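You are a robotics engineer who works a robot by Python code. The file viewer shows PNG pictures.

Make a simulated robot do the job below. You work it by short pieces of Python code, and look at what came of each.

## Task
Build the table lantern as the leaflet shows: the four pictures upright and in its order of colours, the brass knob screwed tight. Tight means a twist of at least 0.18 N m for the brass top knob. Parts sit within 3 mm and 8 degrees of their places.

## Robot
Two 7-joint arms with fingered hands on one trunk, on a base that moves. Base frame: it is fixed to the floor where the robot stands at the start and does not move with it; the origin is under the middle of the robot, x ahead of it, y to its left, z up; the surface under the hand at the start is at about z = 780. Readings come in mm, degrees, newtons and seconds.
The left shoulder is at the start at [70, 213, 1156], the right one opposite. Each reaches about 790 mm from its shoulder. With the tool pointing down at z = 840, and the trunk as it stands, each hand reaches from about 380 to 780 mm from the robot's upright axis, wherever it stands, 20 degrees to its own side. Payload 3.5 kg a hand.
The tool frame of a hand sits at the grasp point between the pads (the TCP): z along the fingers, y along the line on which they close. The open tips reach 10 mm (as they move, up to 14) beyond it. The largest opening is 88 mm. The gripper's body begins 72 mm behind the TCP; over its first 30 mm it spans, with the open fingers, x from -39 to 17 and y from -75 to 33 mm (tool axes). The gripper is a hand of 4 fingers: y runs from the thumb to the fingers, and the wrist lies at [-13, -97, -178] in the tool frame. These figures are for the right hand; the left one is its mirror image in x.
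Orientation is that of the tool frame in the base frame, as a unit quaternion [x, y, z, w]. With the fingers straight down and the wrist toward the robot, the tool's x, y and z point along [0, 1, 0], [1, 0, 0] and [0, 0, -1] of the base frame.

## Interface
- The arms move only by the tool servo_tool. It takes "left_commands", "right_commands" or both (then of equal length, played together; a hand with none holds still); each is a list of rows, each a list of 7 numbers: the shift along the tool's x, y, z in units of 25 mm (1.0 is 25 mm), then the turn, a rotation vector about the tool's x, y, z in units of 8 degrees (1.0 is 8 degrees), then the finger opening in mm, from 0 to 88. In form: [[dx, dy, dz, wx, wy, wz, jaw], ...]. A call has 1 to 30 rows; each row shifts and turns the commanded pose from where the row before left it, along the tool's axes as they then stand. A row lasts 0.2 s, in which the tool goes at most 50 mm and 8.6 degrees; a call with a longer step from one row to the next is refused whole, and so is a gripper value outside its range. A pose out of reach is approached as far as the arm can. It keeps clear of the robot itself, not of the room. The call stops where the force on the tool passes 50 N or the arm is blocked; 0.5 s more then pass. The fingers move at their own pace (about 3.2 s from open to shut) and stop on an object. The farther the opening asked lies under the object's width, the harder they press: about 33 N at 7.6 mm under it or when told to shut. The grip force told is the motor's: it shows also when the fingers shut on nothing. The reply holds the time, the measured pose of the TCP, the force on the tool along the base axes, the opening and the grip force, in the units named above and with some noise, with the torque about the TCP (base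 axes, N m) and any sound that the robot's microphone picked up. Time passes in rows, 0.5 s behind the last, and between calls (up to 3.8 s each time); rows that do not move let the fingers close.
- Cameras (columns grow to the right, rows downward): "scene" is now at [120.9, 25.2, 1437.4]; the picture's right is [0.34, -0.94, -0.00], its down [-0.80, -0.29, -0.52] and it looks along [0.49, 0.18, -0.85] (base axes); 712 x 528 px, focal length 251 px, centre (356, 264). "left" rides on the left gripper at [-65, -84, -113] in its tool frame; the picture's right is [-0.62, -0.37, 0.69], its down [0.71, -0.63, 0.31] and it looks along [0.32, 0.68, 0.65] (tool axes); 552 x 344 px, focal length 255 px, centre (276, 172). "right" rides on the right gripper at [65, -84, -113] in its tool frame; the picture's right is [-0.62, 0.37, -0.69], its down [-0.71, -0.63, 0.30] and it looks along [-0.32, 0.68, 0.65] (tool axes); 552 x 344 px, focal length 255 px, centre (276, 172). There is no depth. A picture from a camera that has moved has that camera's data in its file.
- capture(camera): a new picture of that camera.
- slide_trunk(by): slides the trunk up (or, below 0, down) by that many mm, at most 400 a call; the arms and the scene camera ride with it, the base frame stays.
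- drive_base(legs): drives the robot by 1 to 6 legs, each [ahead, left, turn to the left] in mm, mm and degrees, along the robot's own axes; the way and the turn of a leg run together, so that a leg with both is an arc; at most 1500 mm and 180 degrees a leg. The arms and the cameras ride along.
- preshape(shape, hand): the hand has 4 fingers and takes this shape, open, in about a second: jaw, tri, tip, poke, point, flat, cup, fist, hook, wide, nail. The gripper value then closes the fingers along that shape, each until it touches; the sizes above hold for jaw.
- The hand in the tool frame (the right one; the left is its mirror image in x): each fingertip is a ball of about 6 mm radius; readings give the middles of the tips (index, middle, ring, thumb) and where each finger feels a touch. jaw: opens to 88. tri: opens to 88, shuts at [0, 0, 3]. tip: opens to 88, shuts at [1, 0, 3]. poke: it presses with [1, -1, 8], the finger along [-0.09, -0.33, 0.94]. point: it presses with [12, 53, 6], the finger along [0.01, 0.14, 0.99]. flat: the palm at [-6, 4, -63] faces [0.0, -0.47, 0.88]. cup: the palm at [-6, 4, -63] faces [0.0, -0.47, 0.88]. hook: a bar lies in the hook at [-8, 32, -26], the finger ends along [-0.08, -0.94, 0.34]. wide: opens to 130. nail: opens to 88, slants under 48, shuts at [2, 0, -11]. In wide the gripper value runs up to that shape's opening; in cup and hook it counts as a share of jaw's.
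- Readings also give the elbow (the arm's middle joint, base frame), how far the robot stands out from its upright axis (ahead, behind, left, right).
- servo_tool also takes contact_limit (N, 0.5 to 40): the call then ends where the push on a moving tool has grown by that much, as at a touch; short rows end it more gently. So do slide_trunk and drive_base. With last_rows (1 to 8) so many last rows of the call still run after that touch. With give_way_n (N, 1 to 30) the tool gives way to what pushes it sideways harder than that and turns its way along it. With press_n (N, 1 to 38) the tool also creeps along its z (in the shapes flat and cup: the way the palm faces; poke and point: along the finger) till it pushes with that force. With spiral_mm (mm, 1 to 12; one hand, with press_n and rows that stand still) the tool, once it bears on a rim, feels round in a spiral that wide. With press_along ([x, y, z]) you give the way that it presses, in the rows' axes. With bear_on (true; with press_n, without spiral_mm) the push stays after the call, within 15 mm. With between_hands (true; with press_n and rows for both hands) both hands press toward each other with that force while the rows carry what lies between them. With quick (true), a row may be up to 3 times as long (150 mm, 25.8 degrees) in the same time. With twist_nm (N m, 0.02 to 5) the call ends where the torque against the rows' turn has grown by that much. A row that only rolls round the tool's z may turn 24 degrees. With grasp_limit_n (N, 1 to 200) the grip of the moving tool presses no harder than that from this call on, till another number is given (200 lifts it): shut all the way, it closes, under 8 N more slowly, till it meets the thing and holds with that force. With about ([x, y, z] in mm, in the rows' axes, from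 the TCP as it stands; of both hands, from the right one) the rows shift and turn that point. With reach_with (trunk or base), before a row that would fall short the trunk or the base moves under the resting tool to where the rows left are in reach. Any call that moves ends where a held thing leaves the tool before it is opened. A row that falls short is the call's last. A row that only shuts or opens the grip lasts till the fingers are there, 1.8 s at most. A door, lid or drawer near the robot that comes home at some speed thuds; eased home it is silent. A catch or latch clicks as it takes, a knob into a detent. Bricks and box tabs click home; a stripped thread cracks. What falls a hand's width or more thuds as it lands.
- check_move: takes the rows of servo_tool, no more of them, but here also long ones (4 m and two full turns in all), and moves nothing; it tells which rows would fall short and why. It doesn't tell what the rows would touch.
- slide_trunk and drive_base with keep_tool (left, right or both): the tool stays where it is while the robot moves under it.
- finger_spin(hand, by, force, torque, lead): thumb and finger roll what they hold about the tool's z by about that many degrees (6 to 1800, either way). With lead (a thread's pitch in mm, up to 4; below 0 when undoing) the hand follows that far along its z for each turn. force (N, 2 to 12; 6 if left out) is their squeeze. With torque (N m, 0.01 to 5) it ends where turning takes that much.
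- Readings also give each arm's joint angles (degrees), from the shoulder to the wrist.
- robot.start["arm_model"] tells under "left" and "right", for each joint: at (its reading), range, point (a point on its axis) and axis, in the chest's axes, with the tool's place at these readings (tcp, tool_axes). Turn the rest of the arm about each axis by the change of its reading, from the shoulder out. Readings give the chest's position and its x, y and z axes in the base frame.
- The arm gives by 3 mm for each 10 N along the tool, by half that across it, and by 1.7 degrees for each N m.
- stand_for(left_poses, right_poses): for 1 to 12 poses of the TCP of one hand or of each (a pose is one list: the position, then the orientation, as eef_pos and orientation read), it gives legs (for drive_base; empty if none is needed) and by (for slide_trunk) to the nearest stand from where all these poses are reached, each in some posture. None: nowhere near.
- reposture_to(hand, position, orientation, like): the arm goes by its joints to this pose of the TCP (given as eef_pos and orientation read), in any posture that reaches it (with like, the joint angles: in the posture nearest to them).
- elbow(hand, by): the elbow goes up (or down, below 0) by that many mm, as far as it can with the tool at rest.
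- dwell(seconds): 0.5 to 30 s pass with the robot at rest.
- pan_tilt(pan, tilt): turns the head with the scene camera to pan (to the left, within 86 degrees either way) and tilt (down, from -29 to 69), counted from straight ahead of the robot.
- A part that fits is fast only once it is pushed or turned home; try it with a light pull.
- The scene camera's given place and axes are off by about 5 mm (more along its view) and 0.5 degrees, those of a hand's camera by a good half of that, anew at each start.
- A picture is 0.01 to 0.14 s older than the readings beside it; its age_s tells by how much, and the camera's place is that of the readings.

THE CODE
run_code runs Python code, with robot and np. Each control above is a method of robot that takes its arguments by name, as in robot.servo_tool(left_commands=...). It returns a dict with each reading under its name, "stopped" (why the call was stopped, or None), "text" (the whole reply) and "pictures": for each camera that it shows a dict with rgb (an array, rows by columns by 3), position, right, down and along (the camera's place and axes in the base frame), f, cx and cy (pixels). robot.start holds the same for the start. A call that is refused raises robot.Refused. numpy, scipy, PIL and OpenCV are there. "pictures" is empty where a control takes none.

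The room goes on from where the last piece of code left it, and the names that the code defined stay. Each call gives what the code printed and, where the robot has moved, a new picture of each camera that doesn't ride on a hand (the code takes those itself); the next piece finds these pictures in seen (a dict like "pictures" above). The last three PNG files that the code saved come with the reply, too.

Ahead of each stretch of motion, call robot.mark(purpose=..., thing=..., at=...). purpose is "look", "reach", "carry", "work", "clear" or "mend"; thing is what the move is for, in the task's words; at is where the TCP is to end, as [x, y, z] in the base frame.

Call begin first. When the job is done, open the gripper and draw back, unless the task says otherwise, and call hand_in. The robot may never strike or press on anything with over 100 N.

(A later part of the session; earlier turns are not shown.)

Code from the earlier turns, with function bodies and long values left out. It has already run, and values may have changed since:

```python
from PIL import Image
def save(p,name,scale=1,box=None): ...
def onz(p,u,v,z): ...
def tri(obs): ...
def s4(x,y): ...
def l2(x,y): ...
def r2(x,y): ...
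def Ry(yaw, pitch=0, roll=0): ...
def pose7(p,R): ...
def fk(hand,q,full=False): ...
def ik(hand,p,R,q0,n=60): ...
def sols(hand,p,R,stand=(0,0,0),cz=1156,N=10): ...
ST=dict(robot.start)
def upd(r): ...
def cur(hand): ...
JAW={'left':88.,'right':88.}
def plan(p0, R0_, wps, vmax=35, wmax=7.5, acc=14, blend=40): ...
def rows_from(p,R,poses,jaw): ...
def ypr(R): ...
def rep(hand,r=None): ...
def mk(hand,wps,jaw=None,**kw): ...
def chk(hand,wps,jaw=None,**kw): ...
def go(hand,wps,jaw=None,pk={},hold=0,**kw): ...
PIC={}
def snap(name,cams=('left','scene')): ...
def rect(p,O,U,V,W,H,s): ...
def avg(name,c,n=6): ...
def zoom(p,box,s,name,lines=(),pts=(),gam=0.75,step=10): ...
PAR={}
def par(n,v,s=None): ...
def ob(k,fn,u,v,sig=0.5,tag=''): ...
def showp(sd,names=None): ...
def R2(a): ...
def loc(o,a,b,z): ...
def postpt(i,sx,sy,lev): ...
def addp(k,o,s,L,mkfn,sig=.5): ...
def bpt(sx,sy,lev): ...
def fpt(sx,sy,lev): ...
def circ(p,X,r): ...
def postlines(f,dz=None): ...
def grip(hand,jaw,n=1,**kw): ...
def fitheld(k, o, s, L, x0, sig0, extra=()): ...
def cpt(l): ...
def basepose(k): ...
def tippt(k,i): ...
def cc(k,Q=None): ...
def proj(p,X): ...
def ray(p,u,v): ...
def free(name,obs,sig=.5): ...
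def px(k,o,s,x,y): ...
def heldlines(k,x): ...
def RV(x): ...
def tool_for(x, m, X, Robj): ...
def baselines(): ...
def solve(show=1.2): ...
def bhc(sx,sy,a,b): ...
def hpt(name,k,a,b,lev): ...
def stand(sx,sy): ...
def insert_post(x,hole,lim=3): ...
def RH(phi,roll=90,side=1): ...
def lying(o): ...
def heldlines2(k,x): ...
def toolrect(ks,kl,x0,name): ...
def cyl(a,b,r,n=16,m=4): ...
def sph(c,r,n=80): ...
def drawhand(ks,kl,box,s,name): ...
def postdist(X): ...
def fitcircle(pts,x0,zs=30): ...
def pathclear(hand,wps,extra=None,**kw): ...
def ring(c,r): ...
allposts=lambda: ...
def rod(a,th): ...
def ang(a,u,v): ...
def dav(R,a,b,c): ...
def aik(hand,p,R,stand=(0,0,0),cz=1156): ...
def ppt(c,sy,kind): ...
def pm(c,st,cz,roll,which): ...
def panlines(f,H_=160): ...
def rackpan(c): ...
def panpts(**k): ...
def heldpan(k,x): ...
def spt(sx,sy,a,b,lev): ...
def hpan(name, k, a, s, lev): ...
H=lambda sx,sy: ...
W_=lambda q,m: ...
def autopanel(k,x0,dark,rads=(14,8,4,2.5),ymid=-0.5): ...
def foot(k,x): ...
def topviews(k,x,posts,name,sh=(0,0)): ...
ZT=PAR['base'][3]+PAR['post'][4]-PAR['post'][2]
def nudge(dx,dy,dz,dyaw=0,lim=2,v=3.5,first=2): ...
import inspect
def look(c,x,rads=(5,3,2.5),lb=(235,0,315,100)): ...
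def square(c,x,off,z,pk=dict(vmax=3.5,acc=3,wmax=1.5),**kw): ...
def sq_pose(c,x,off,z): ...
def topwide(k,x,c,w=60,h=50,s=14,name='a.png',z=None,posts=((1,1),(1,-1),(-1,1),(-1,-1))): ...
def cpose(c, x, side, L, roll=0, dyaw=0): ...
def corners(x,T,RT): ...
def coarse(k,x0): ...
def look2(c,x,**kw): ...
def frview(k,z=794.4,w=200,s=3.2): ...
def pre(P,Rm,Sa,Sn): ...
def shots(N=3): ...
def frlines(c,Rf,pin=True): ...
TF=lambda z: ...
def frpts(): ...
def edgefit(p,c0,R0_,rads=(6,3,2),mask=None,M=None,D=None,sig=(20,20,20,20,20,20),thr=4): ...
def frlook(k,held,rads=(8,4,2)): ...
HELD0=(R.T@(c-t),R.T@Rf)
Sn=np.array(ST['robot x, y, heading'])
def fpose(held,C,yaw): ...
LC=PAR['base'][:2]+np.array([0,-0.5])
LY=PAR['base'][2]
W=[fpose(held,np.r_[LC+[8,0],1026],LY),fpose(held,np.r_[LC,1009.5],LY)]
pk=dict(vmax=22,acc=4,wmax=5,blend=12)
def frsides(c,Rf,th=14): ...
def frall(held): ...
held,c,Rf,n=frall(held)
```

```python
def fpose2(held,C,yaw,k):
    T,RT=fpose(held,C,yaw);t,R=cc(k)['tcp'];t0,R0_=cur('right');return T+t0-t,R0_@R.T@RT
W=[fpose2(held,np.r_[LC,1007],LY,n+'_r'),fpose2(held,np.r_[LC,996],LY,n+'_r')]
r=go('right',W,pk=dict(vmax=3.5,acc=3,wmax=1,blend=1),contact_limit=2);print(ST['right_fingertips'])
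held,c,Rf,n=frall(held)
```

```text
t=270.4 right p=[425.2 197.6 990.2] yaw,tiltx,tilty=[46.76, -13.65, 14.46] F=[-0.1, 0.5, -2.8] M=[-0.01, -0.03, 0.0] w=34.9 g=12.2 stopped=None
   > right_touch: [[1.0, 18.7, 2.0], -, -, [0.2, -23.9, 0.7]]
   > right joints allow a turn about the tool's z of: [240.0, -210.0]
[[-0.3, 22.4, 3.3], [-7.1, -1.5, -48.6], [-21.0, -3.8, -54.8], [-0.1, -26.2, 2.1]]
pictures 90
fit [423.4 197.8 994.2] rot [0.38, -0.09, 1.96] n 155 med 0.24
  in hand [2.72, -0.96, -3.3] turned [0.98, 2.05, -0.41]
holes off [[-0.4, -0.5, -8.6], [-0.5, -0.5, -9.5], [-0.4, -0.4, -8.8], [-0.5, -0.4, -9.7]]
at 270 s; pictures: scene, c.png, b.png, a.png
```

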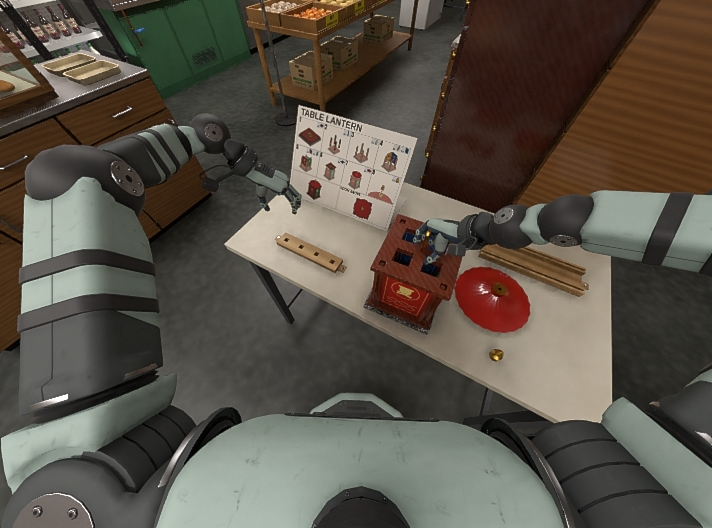

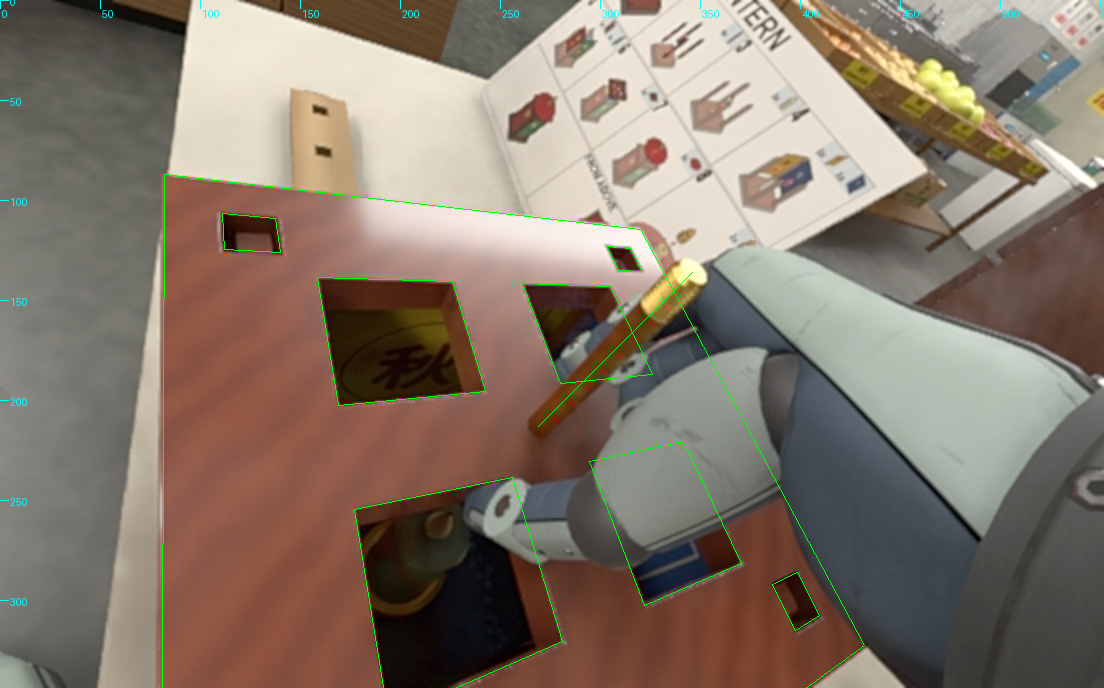

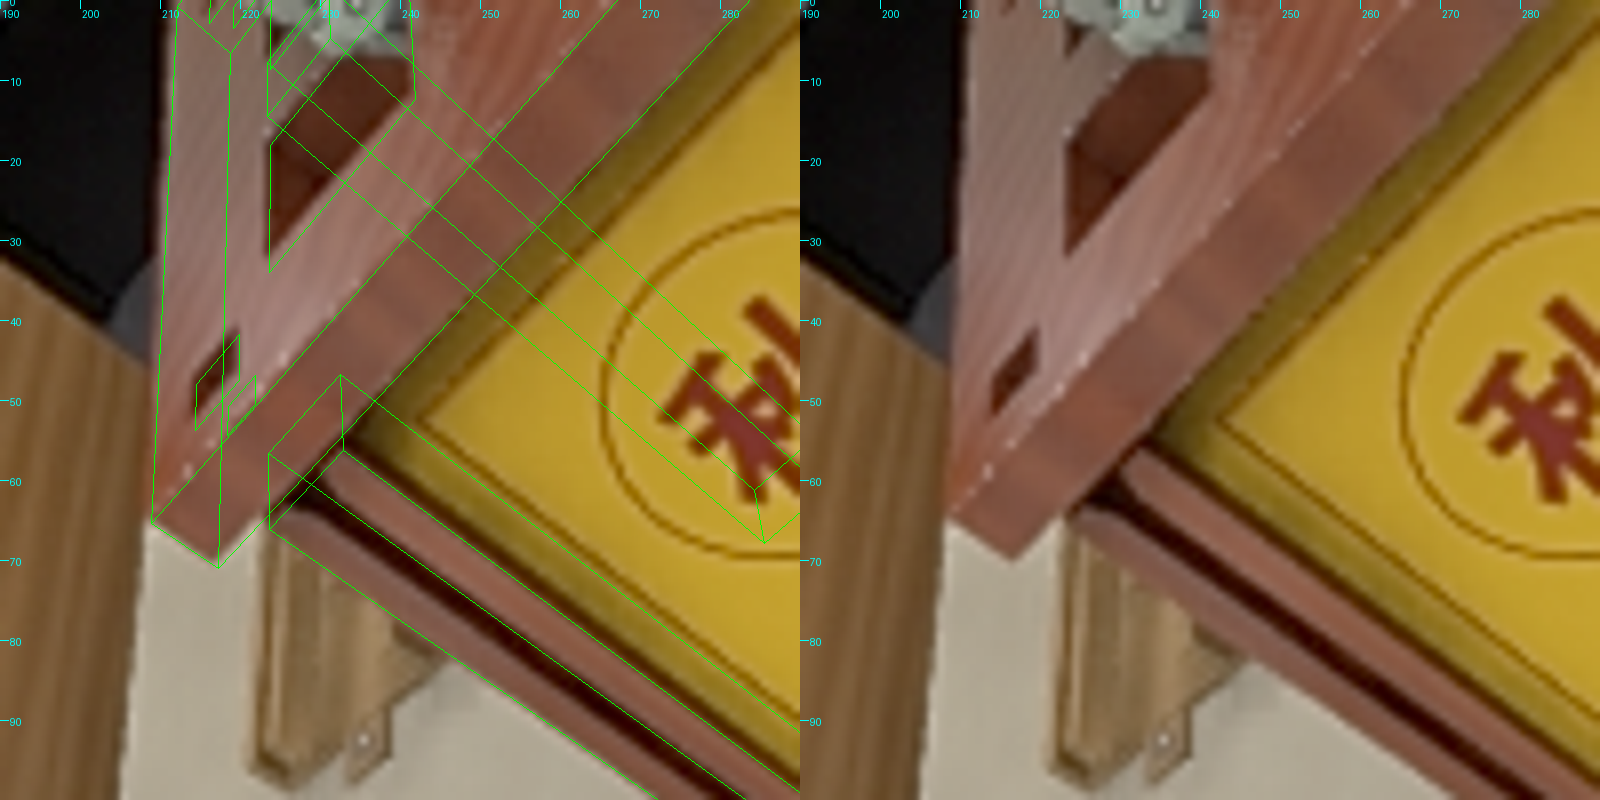

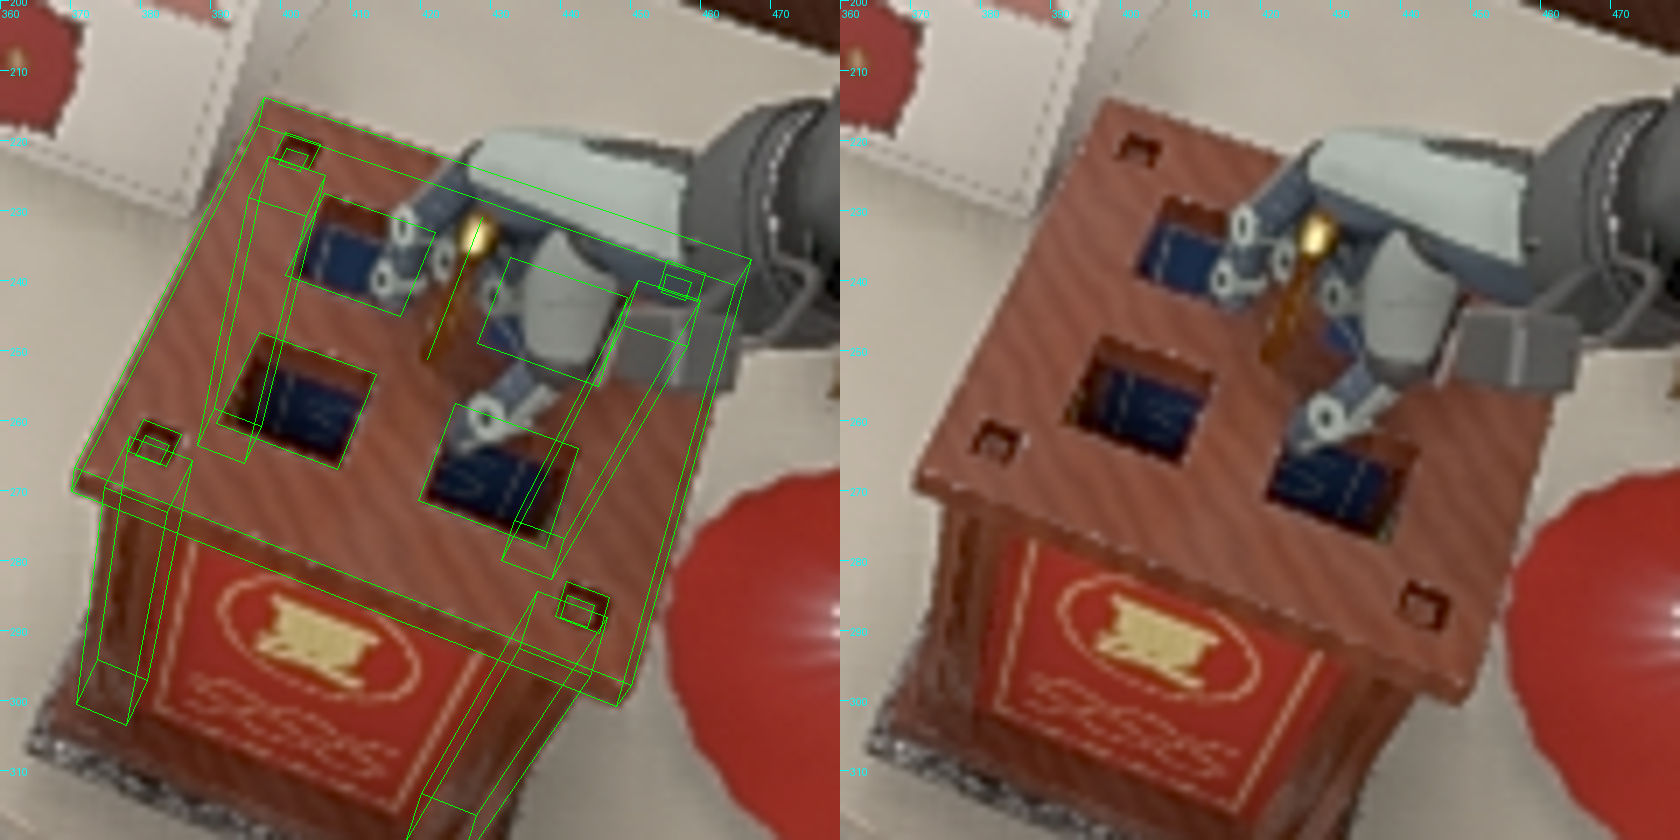

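```python
t,R=cur('right')
r=go('right',[(t+[0,0,-8],None)],pk=dict(vmax=2.5,acc=2.5),contact_limit=4);print(ST['right_fingertips'])
held,c,Rf,n=frall(held)
```

```text
t=272.0 right p=[425.  196.4 986.7] yaw,tiltx,tilty=[46.76, -13.65, 14.46] F=[-0.7, 0.3, -0.3] M=[0.0, 0.02, 0.03] w=34.9 g=11.4 stopped=stopped in row 4 (right hand): the force on the tool changed by as much as was asked; the commanded pose now lies on the row's line, as far along as the tool got
   > right_touch: [[-0.4, 18.8, 2.8], -, -, [1.4, -24.3, 0.8]]
   > right joints allow a turn about the tool's z of: [240.0, -210.0]
   > stopped in row 4 (right hand): the force on the tool changed by as much as was asked; the commanded pose now lies on the row's line, as far along as the tool got
[[-0.3, 22.4, 3.3], [-7.1, -1.5, -48.6], [-21.0, -3.8, -54.8], [1.3, -25.8, 2.3]]
pictures 91
fit [423.  196.9 991.2] rot [-0.15, 0.32, 1.95] n 157 med 0.28
  in hand [3.25, -0.95, -3.61] turned [0.46, 2.45, -0.42]
holes off [[-1.0, -1.6, -12.7], [-1.1, -1.6, -12.4], [-1.0, -1.5, -11.9], [-1.1, -1.5, -11.6]]
at 272 s; pictures: scene, c.png, b.png, a.png
```

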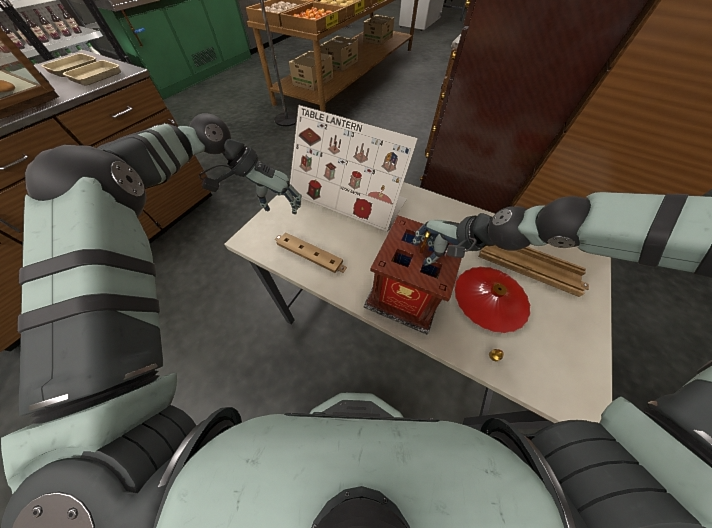

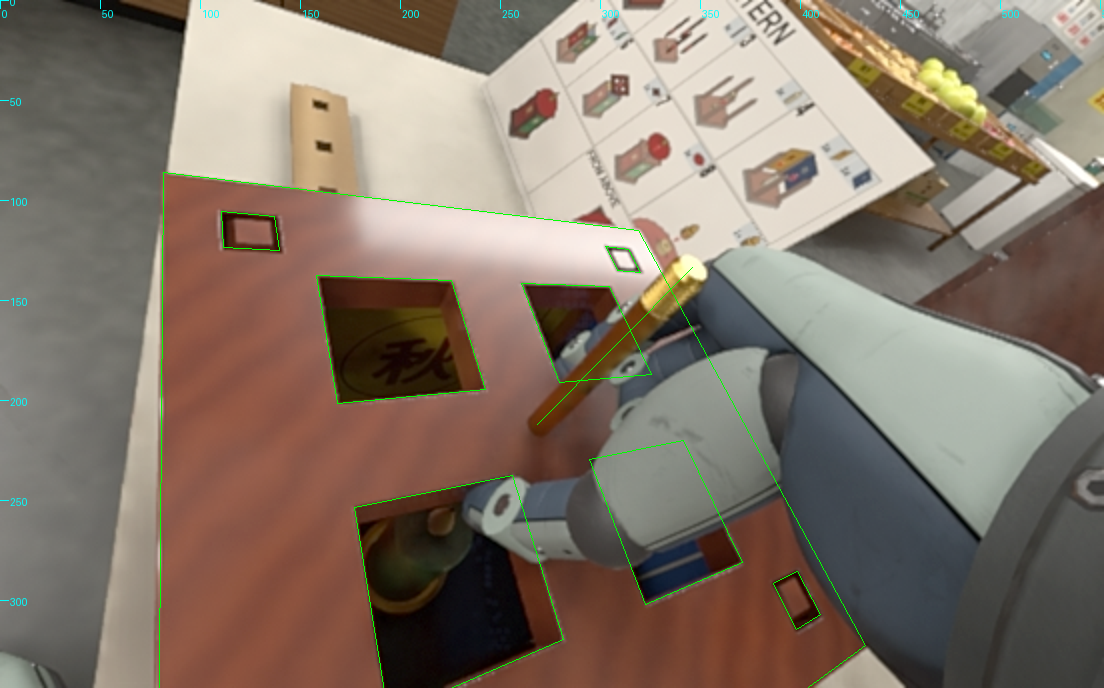

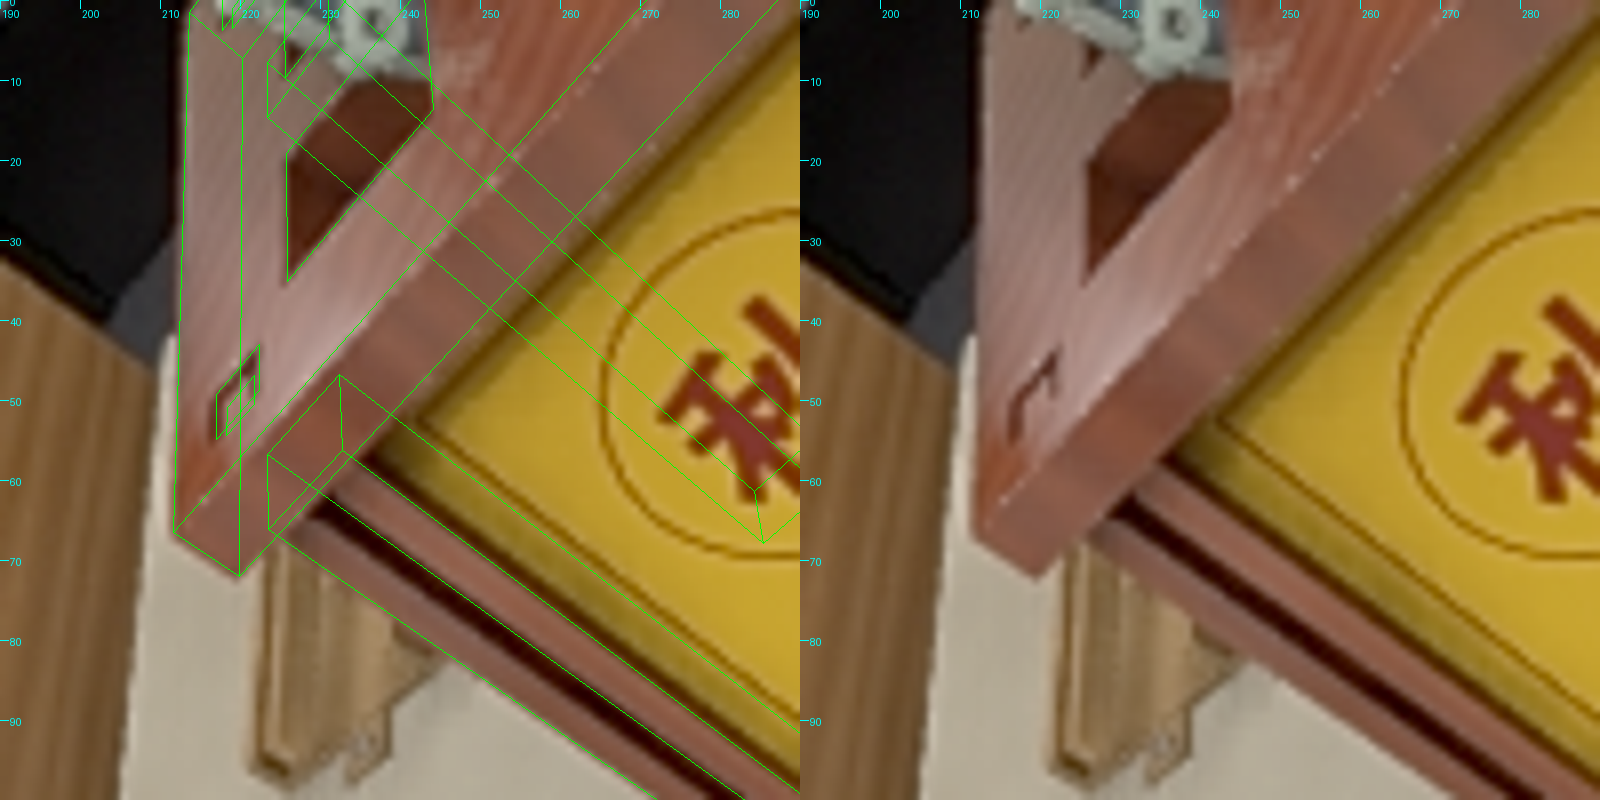

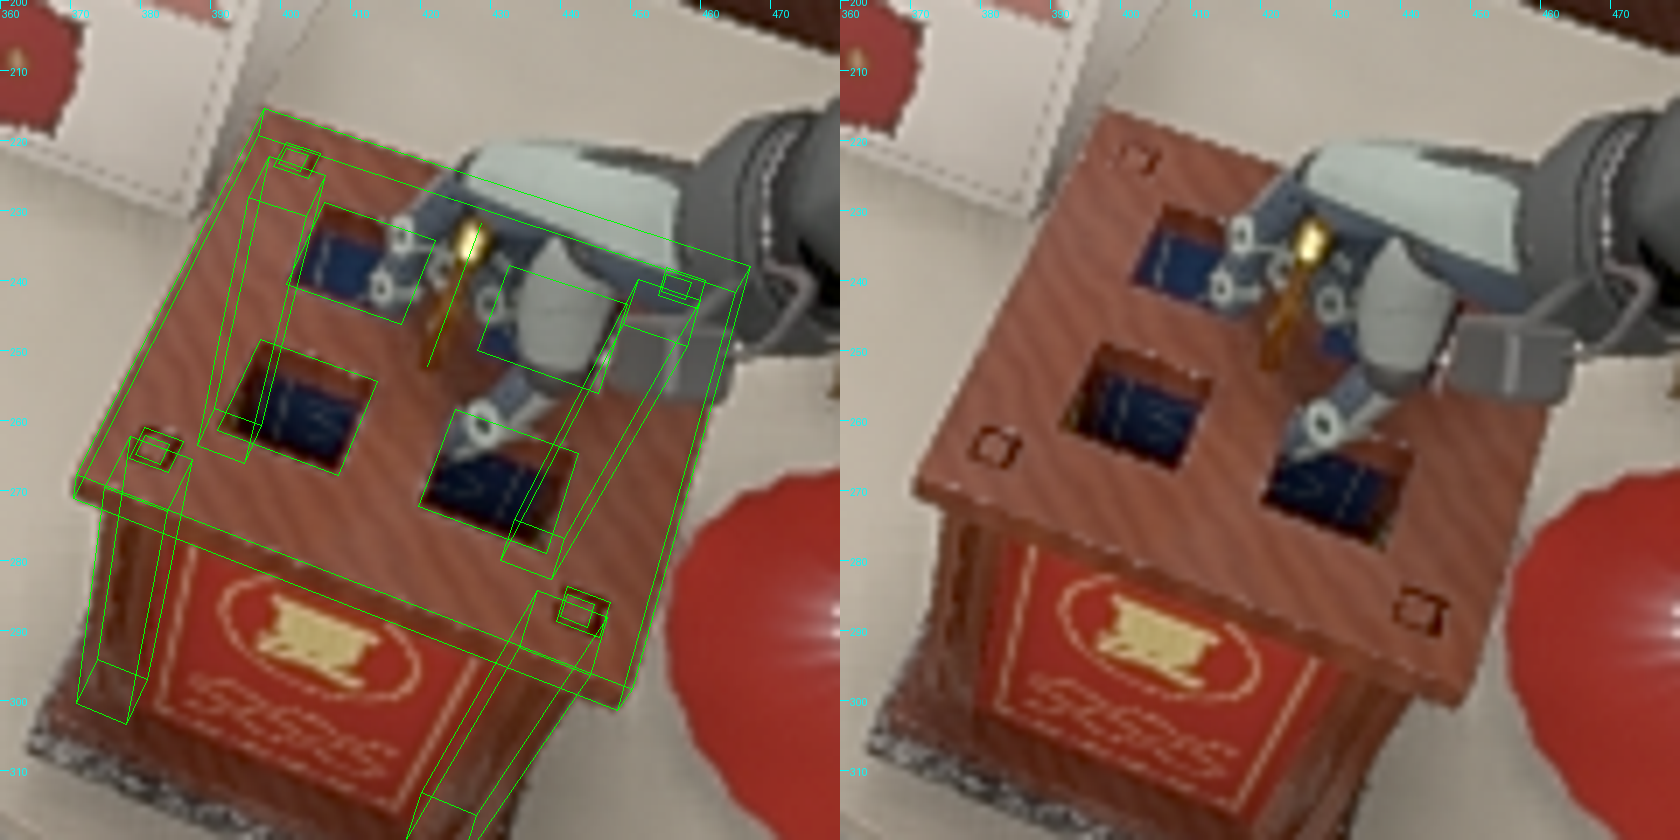

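```python
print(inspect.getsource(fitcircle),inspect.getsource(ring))
RC=np.array(PAR['roof'])
def around(k,X,h,s,L=(),gam=.7):
    p=cc(k);u,v=np.round(proj(p,np.array(X,float))).astype(int);b=(int(u-h),int(v-h),int(u+h),int(v+h));print(k,b,s)
    return np.array(zoom(p,b,s,None,L,gam=gam))
L=[ring(RC,16),ring(RC-[0,0,14],16)]
Image.fromarray(np.vstack([np.hstack([around(k,RC,25,10,l) for k in ('52_r','67_r','68_r')]) for l in (L,[])])).save('a.png')
KN=np.array([362,-70,792.])
Image.fromarray(np.hstack([around(k,KN,14,14) for k in ('81_s','83_s','90_s','10_l')])).save('b.png')
ks=[]
for k in PIC:
    if k[-1] in 'rl':
        try: p=cc(k)
        except Exception as e: continue
        if ((KN-p['position'])@p['along'])>0:
            uv=proj(p,KN)
            if (uv>0).all() and uv[0]<552 and uv[1]<344: ks.append((k,np.round(uv).tolist()))
print(ks)
zoom(cc('82_r'),(130,20,300,180),6,'c.png')
```

```text
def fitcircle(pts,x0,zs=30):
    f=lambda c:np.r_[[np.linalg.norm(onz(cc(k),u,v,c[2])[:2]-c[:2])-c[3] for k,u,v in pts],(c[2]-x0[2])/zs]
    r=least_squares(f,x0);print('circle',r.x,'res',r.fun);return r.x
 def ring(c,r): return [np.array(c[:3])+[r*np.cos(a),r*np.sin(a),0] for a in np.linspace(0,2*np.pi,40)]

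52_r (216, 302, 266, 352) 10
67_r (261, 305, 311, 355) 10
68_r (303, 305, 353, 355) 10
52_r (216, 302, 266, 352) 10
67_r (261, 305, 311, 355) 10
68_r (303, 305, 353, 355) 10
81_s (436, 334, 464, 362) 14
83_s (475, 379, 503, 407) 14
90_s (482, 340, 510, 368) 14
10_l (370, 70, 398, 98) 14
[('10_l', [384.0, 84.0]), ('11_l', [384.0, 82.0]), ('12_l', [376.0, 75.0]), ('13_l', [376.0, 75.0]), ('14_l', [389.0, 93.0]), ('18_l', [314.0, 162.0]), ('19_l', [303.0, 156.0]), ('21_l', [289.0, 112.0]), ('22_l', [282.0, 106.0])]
at 272 s; pictures: a.png, b.png, c.png
```

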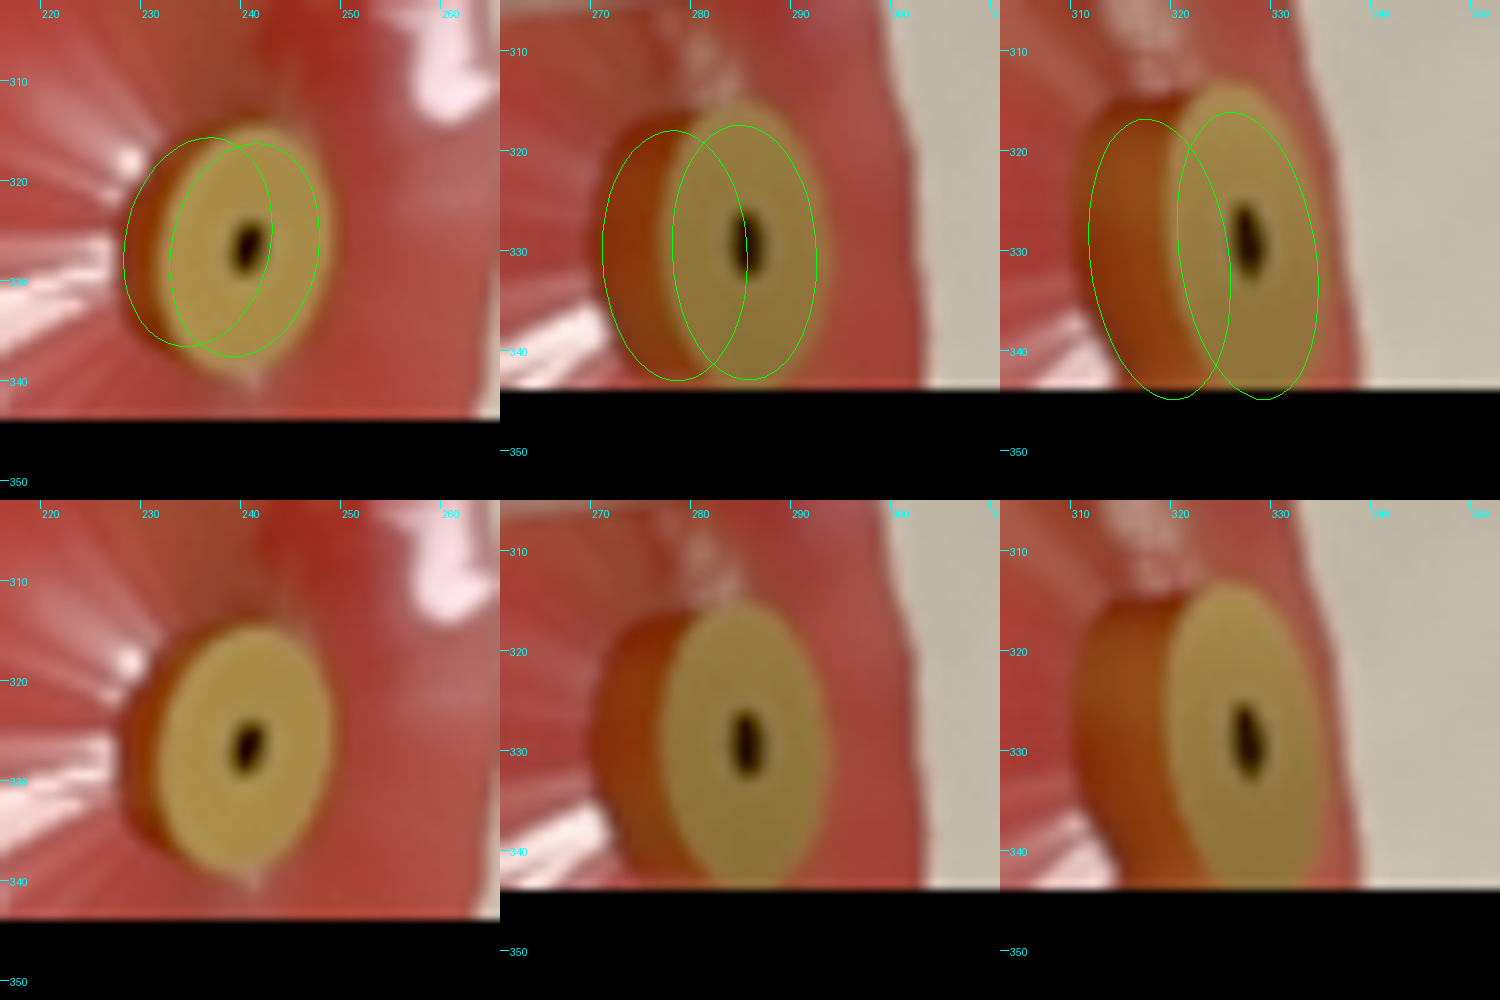

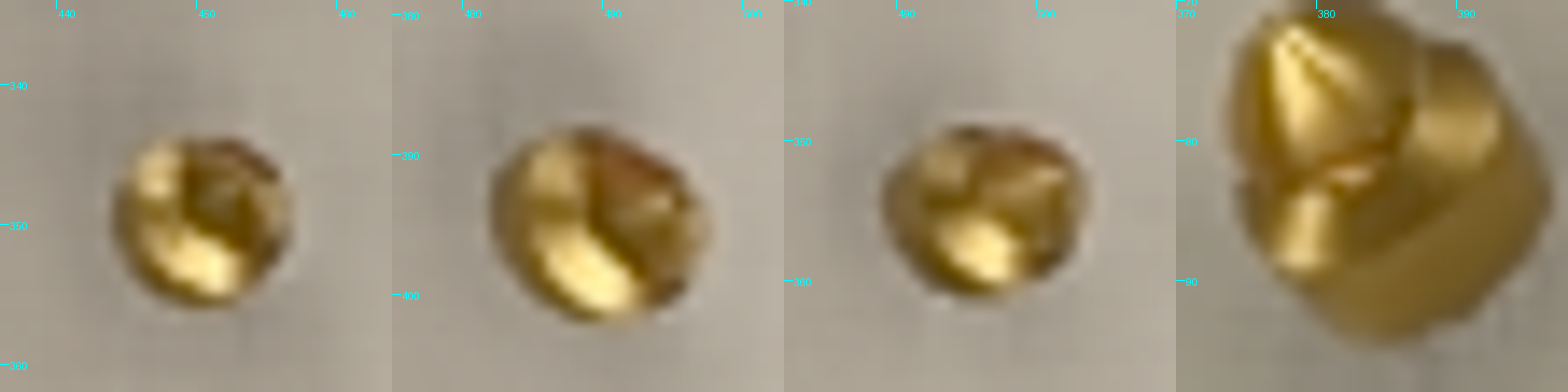

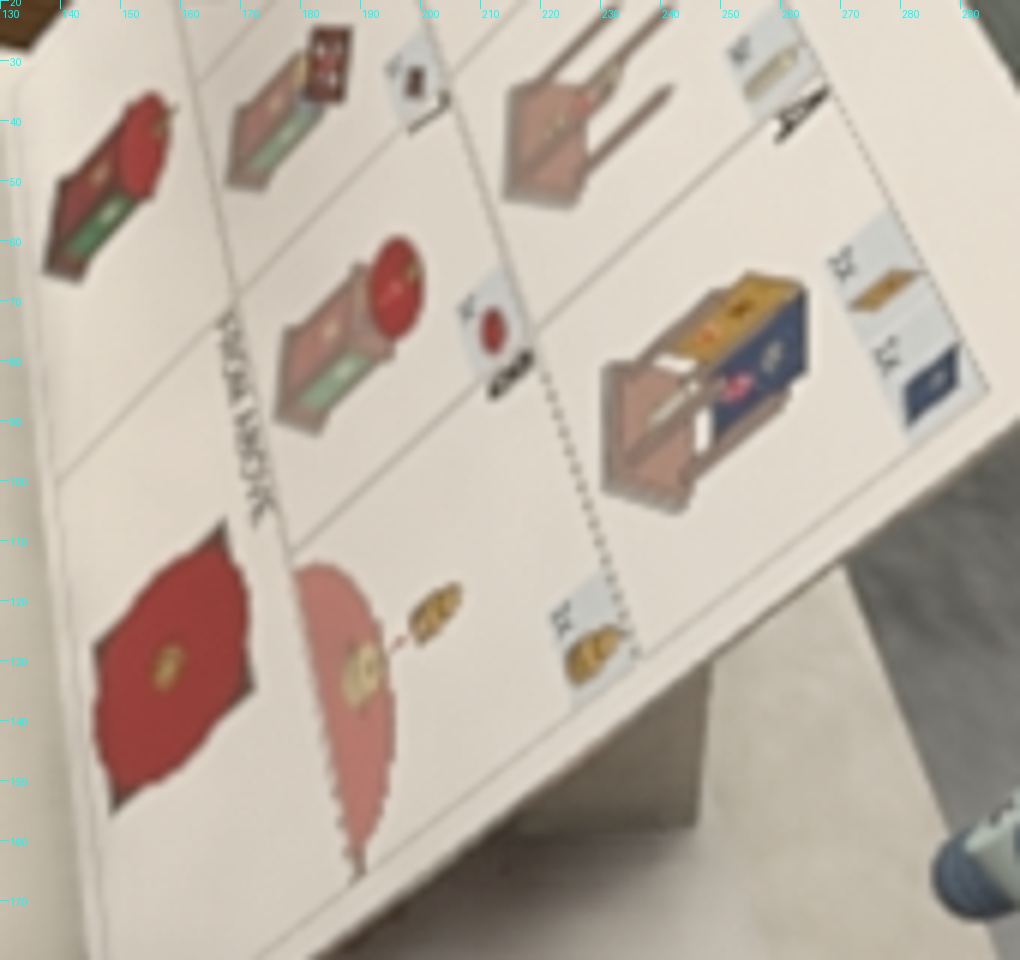

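```python
print(tri([(cc('52_r'),240.8,326.8),(cc('67_r'),285.7,329.4),(cc('68_r'),327.8,329.1),(cc('56_r'),70+(1096-560)/3,110+580/3)]))
t,R=cur('right');RR=Ry(75)
W=[(t+[0,0,50],None),(t+[70,-80,55],None),([524.8,-32.3,990],Ry(70,0,4)),([524.8,-32.3,885],RR)]
pk=dict(vmax=30,acc=7,wmax=7,blend=24)
chk('right',W,62,**pk);pathclear('right',W,**pk)
PIN=np.array([[423.7,197.8,z] for z in range(990,1063,6)])
for p_,R_ in plan(t,R,W,**pk)[:7]: print(np.round(p_),np.round((PIN[-1]-p_)@R_))
robot.mark(purpose='clear',thing='top frame',at=(t+[70,-80,55]).tolist())
grip('right',62,1)
n=shots();held,c,Rf=frlook(n+'_r',held)
robot.mark(purpose='reach',thing='roof',at=[524.8,-32.3,834])
r=go('right',W,62,pk=pk)
r=upd(robot.preshape(shape='tri',hand='right'));JAW['right']=88;rep('right',r);print(ST['right_fingertips'])
n=shots(5)
zoom(cc(n+'_r'),(0,0,552,344),2,'c.png',[ring(RC,19),ring(RC-[0,0,14],19),ring(RC,4.2),ring(np.r_[RC[:2],782],105)],step=50)
FT=np.r_[LC,990.3];L=frlines(FT,RV([0,0,LY]))
Image.fromarray(np.hstack([np.array(zoom(cc(n+'_s'),(360,200,480,320),7,None,l,gam=.7)) for l in (L,[])])).save('a.png')
```

```text
(array([525.6, -33.3, 837. ]), [0.6, 0.1, 0.6, 0.4])
18 every row is in reach
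right fingertips at the last pose, as now bent (base frame): [[530.0, -11.0, 882.0], [531.0, -35.0, 934.0], [544.0, -41.0, 940.0], [517.0, -57.0, 883.0]]
post clearance [ 42.9  48.5  56.5  66.3  65.4  53.5  54.1  51.8  48.   59.5  79.2 101.1 113.2 111.1 109.9 109.5 109.3 109.2] zmin [ 987.6  999.5 1017.4 1031.7 1034.7 1036.1 1036.3 1030.6 1021.7 1012.7 1003.5  993.7  974.7  945.8  920.3  901.6  889.8  885. ]
[425. 196. 992.] [ 26.   2. -65.]
[ 425.  196. 1003.] [ 22.   1. -54.]
[ 426.  196. 1021.] [ 17.   1. -37.]
[ 434.  187. 1036.] [ 23.   2. -20.]
[ 452.  165. 1039.] [48.  5. -7.]
[ 472.  143. 1040.] [76.  8.  4.]
[ 490.  120. 1040.] [103.  13.  14.]
t=273.7 right p=[425.1 196.4 986.8] yaw,tiltx,tilty=[46.76, -13.55, 14.42] F=[0.3, -0.2, -0.5] M=[-0.01, 0.03, -0.01] w=64.4 g=0.1 stopped=None
   > left_mean force: [-0.15, 0.05, 0.13]
   > right_mean force: [-0.02, 0.2, -0.06]
   > right joints allow a turn about the tool's z of: [240.0, -210.0]
   tips [[-0.7, 37.1, 4.3], [-7.2, -4.3, -38.6], [-20.9, -6.0, -46.1], [0.2, -37.9, 1.7]]
pictures 92
fit [422.9 197.  991.1] rot [-0.25, 0.32, 2.07] n 159 med 0.27
  in hand [3.4, -0.95, -3.39] turned [0.36, 2.54, -0.28]
t=277.8 right p=[524.2 -32.6 882.7] yaw,tiltx,tilty=[74.94, 0.21, -0.14] F=[0.5, 0.0, 0.1] M=[0.01, 0.01, 0.03] w=64.5 g=0.0 stopped=None
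   > right joints allow a turn about the tool's z of: [280.0, -160.0]
t=278.7 right p=[524.3 -32.1 883.4] yaw,tiltx,tilty=[74.94, 0.21, -0.14] F=[0.7, 0.2, 0.3] M=[0.02, 0.0, 0.01] w=85.1 g=0.1 stopped=None
[[7.6, 48.3, 2.8], [-7.6, 45.9, 4.4], [-20.9, -6.0, -46.1], [0.4, -50.0, 0.3]]
pictures 93
at 279 s; pictures: scene, c.png, a.png
```

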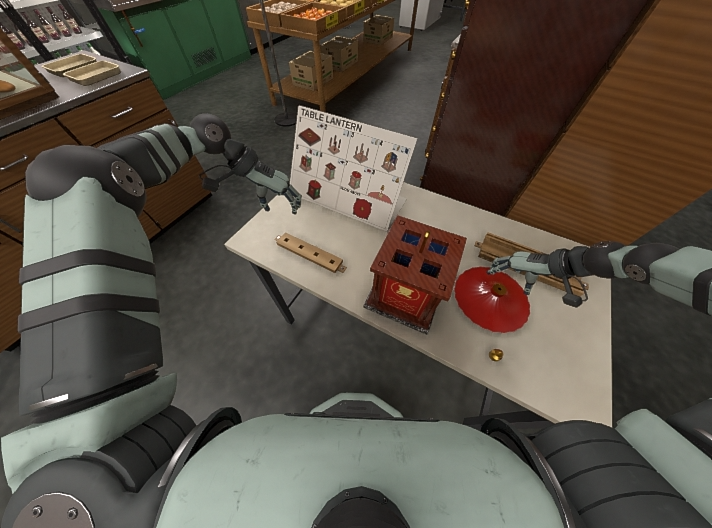

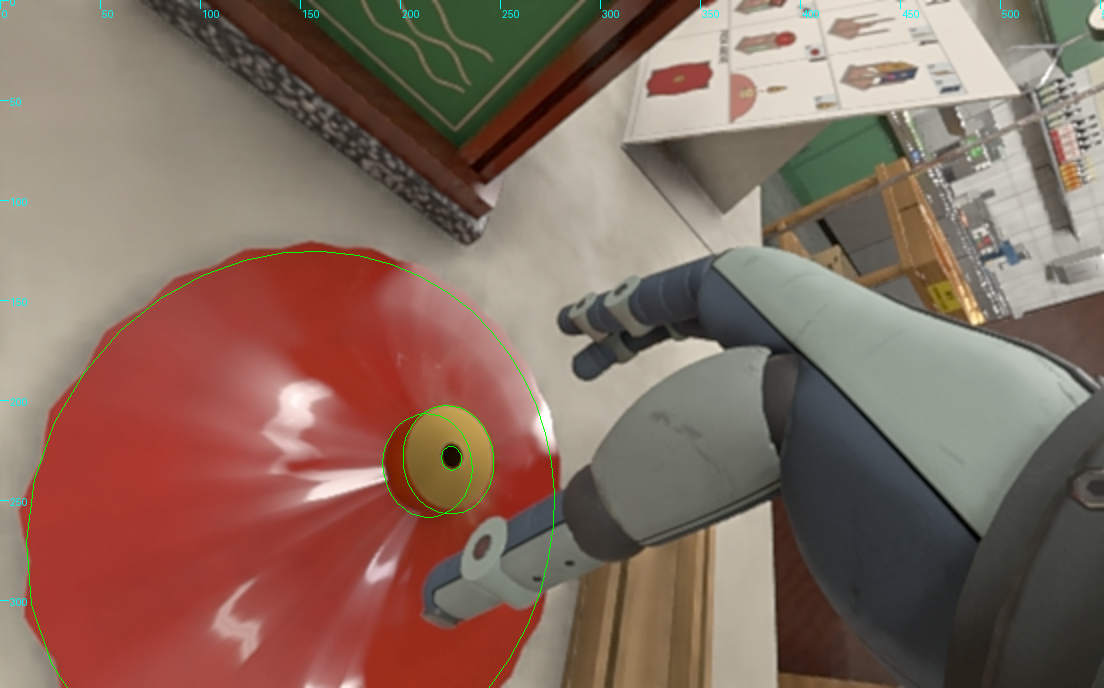

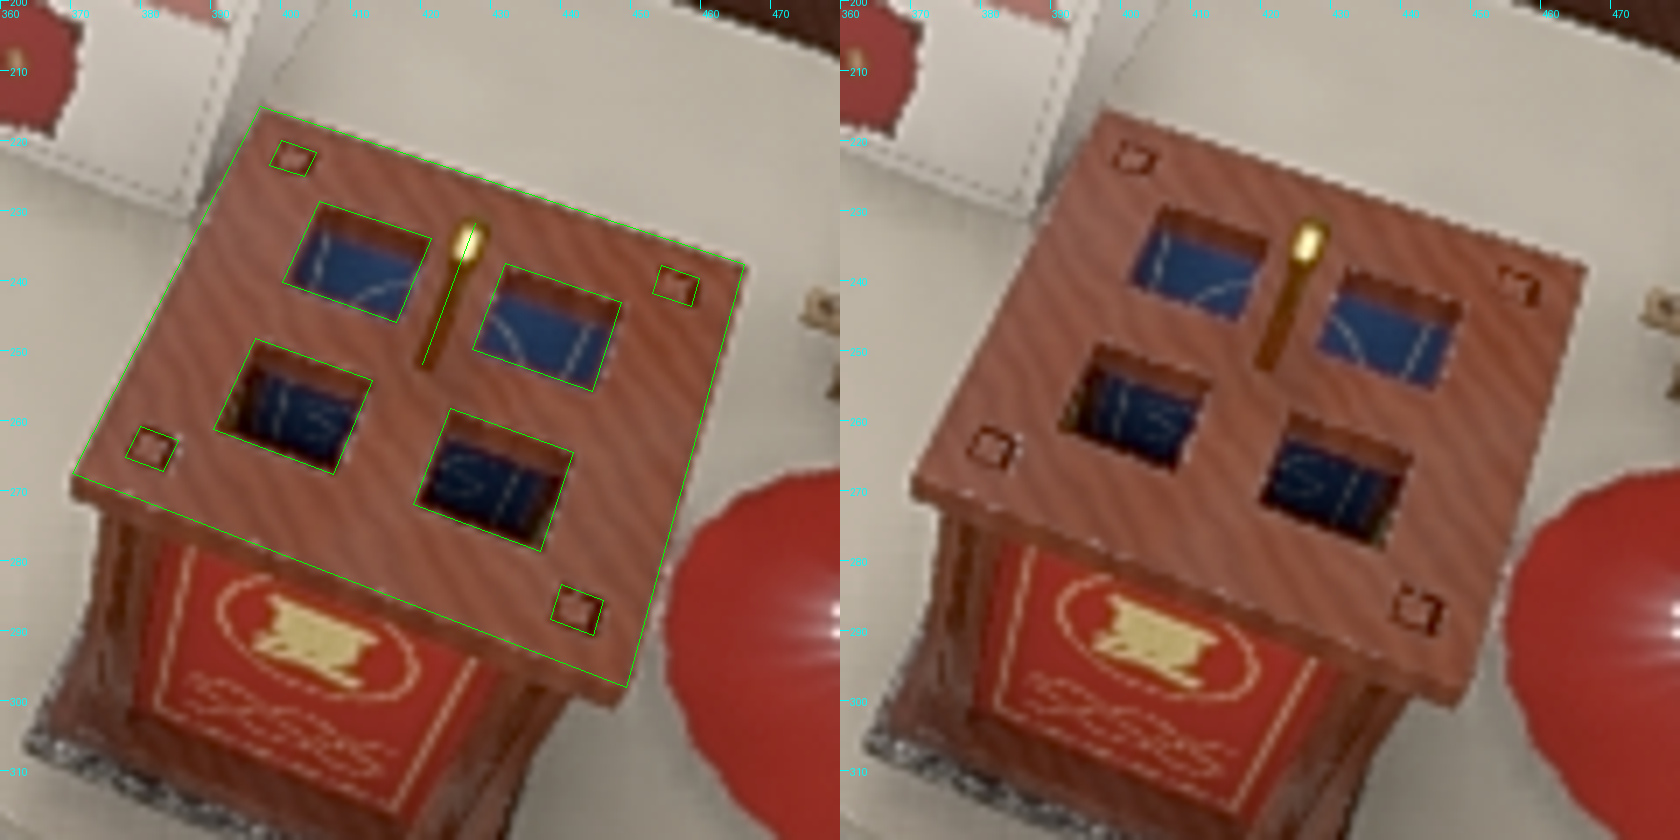

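```python
r=go('right',[([524.8,-32.3,834.0],RR)],56,pk=dict(vmax=12,acc=5))
n=shots();kroof=n+'_r'
grip('right',0,4,grasp_limit_n=9)
n=shots()
L=[ring(RC,19),ring(RC-[0,0,14],19),ring(RC,4.2),ring(np.r_[RC[:2],782],105)]
zoom(cc(kroof),(0,0,552,344),2,'b.png',L,step=50)
zoom(cc(n+'_r'),(0,0,552,344),2,'c.png',L,step=50)
```

```text
t=280.6 right p=[526.  -33.8 834.8] yaw,tiltx,tilty=[74.94, -0.11, 0.02] F=[0.6, -0.3, 0.6] M=[0.0, -0.01, 0.0] w=56.6 g=0.1 stopped=None
   > right joints allow a turn about the tool's z of: [290.0, -160.0]
pictures 94
t=283.0 right p=[526.1 -33.8 834.8] yaw,tiltx,tilty=[75.05, -0.11, 0.01] F=[-0.7, -0.5, 0.1] M=[0.03, -0.02, -0.04] w=27.1 g=8.8 stopped=None
   > left_mean force: [0.11, -0.16, -0.12]
   > right_mean force: [-0.2, -0.06, -0.01]
   > right_touch: [[4.7, 15.4, 2.9], [-7.0, 13.7, 3.2], -, [-0.6, -18.3, 2.1]]
   > right joints allow a turn about the tool's z of: [290.0, -160.0]
   tips [[6.6, 18.8, 3.2], [-7.2, 18.3, 3.3], [-20.7, -6.1, -52.1], [0.7, -22.7, 1.6]]
pictures 95
at 283 s; pictures: scene, b.png, c.png
```

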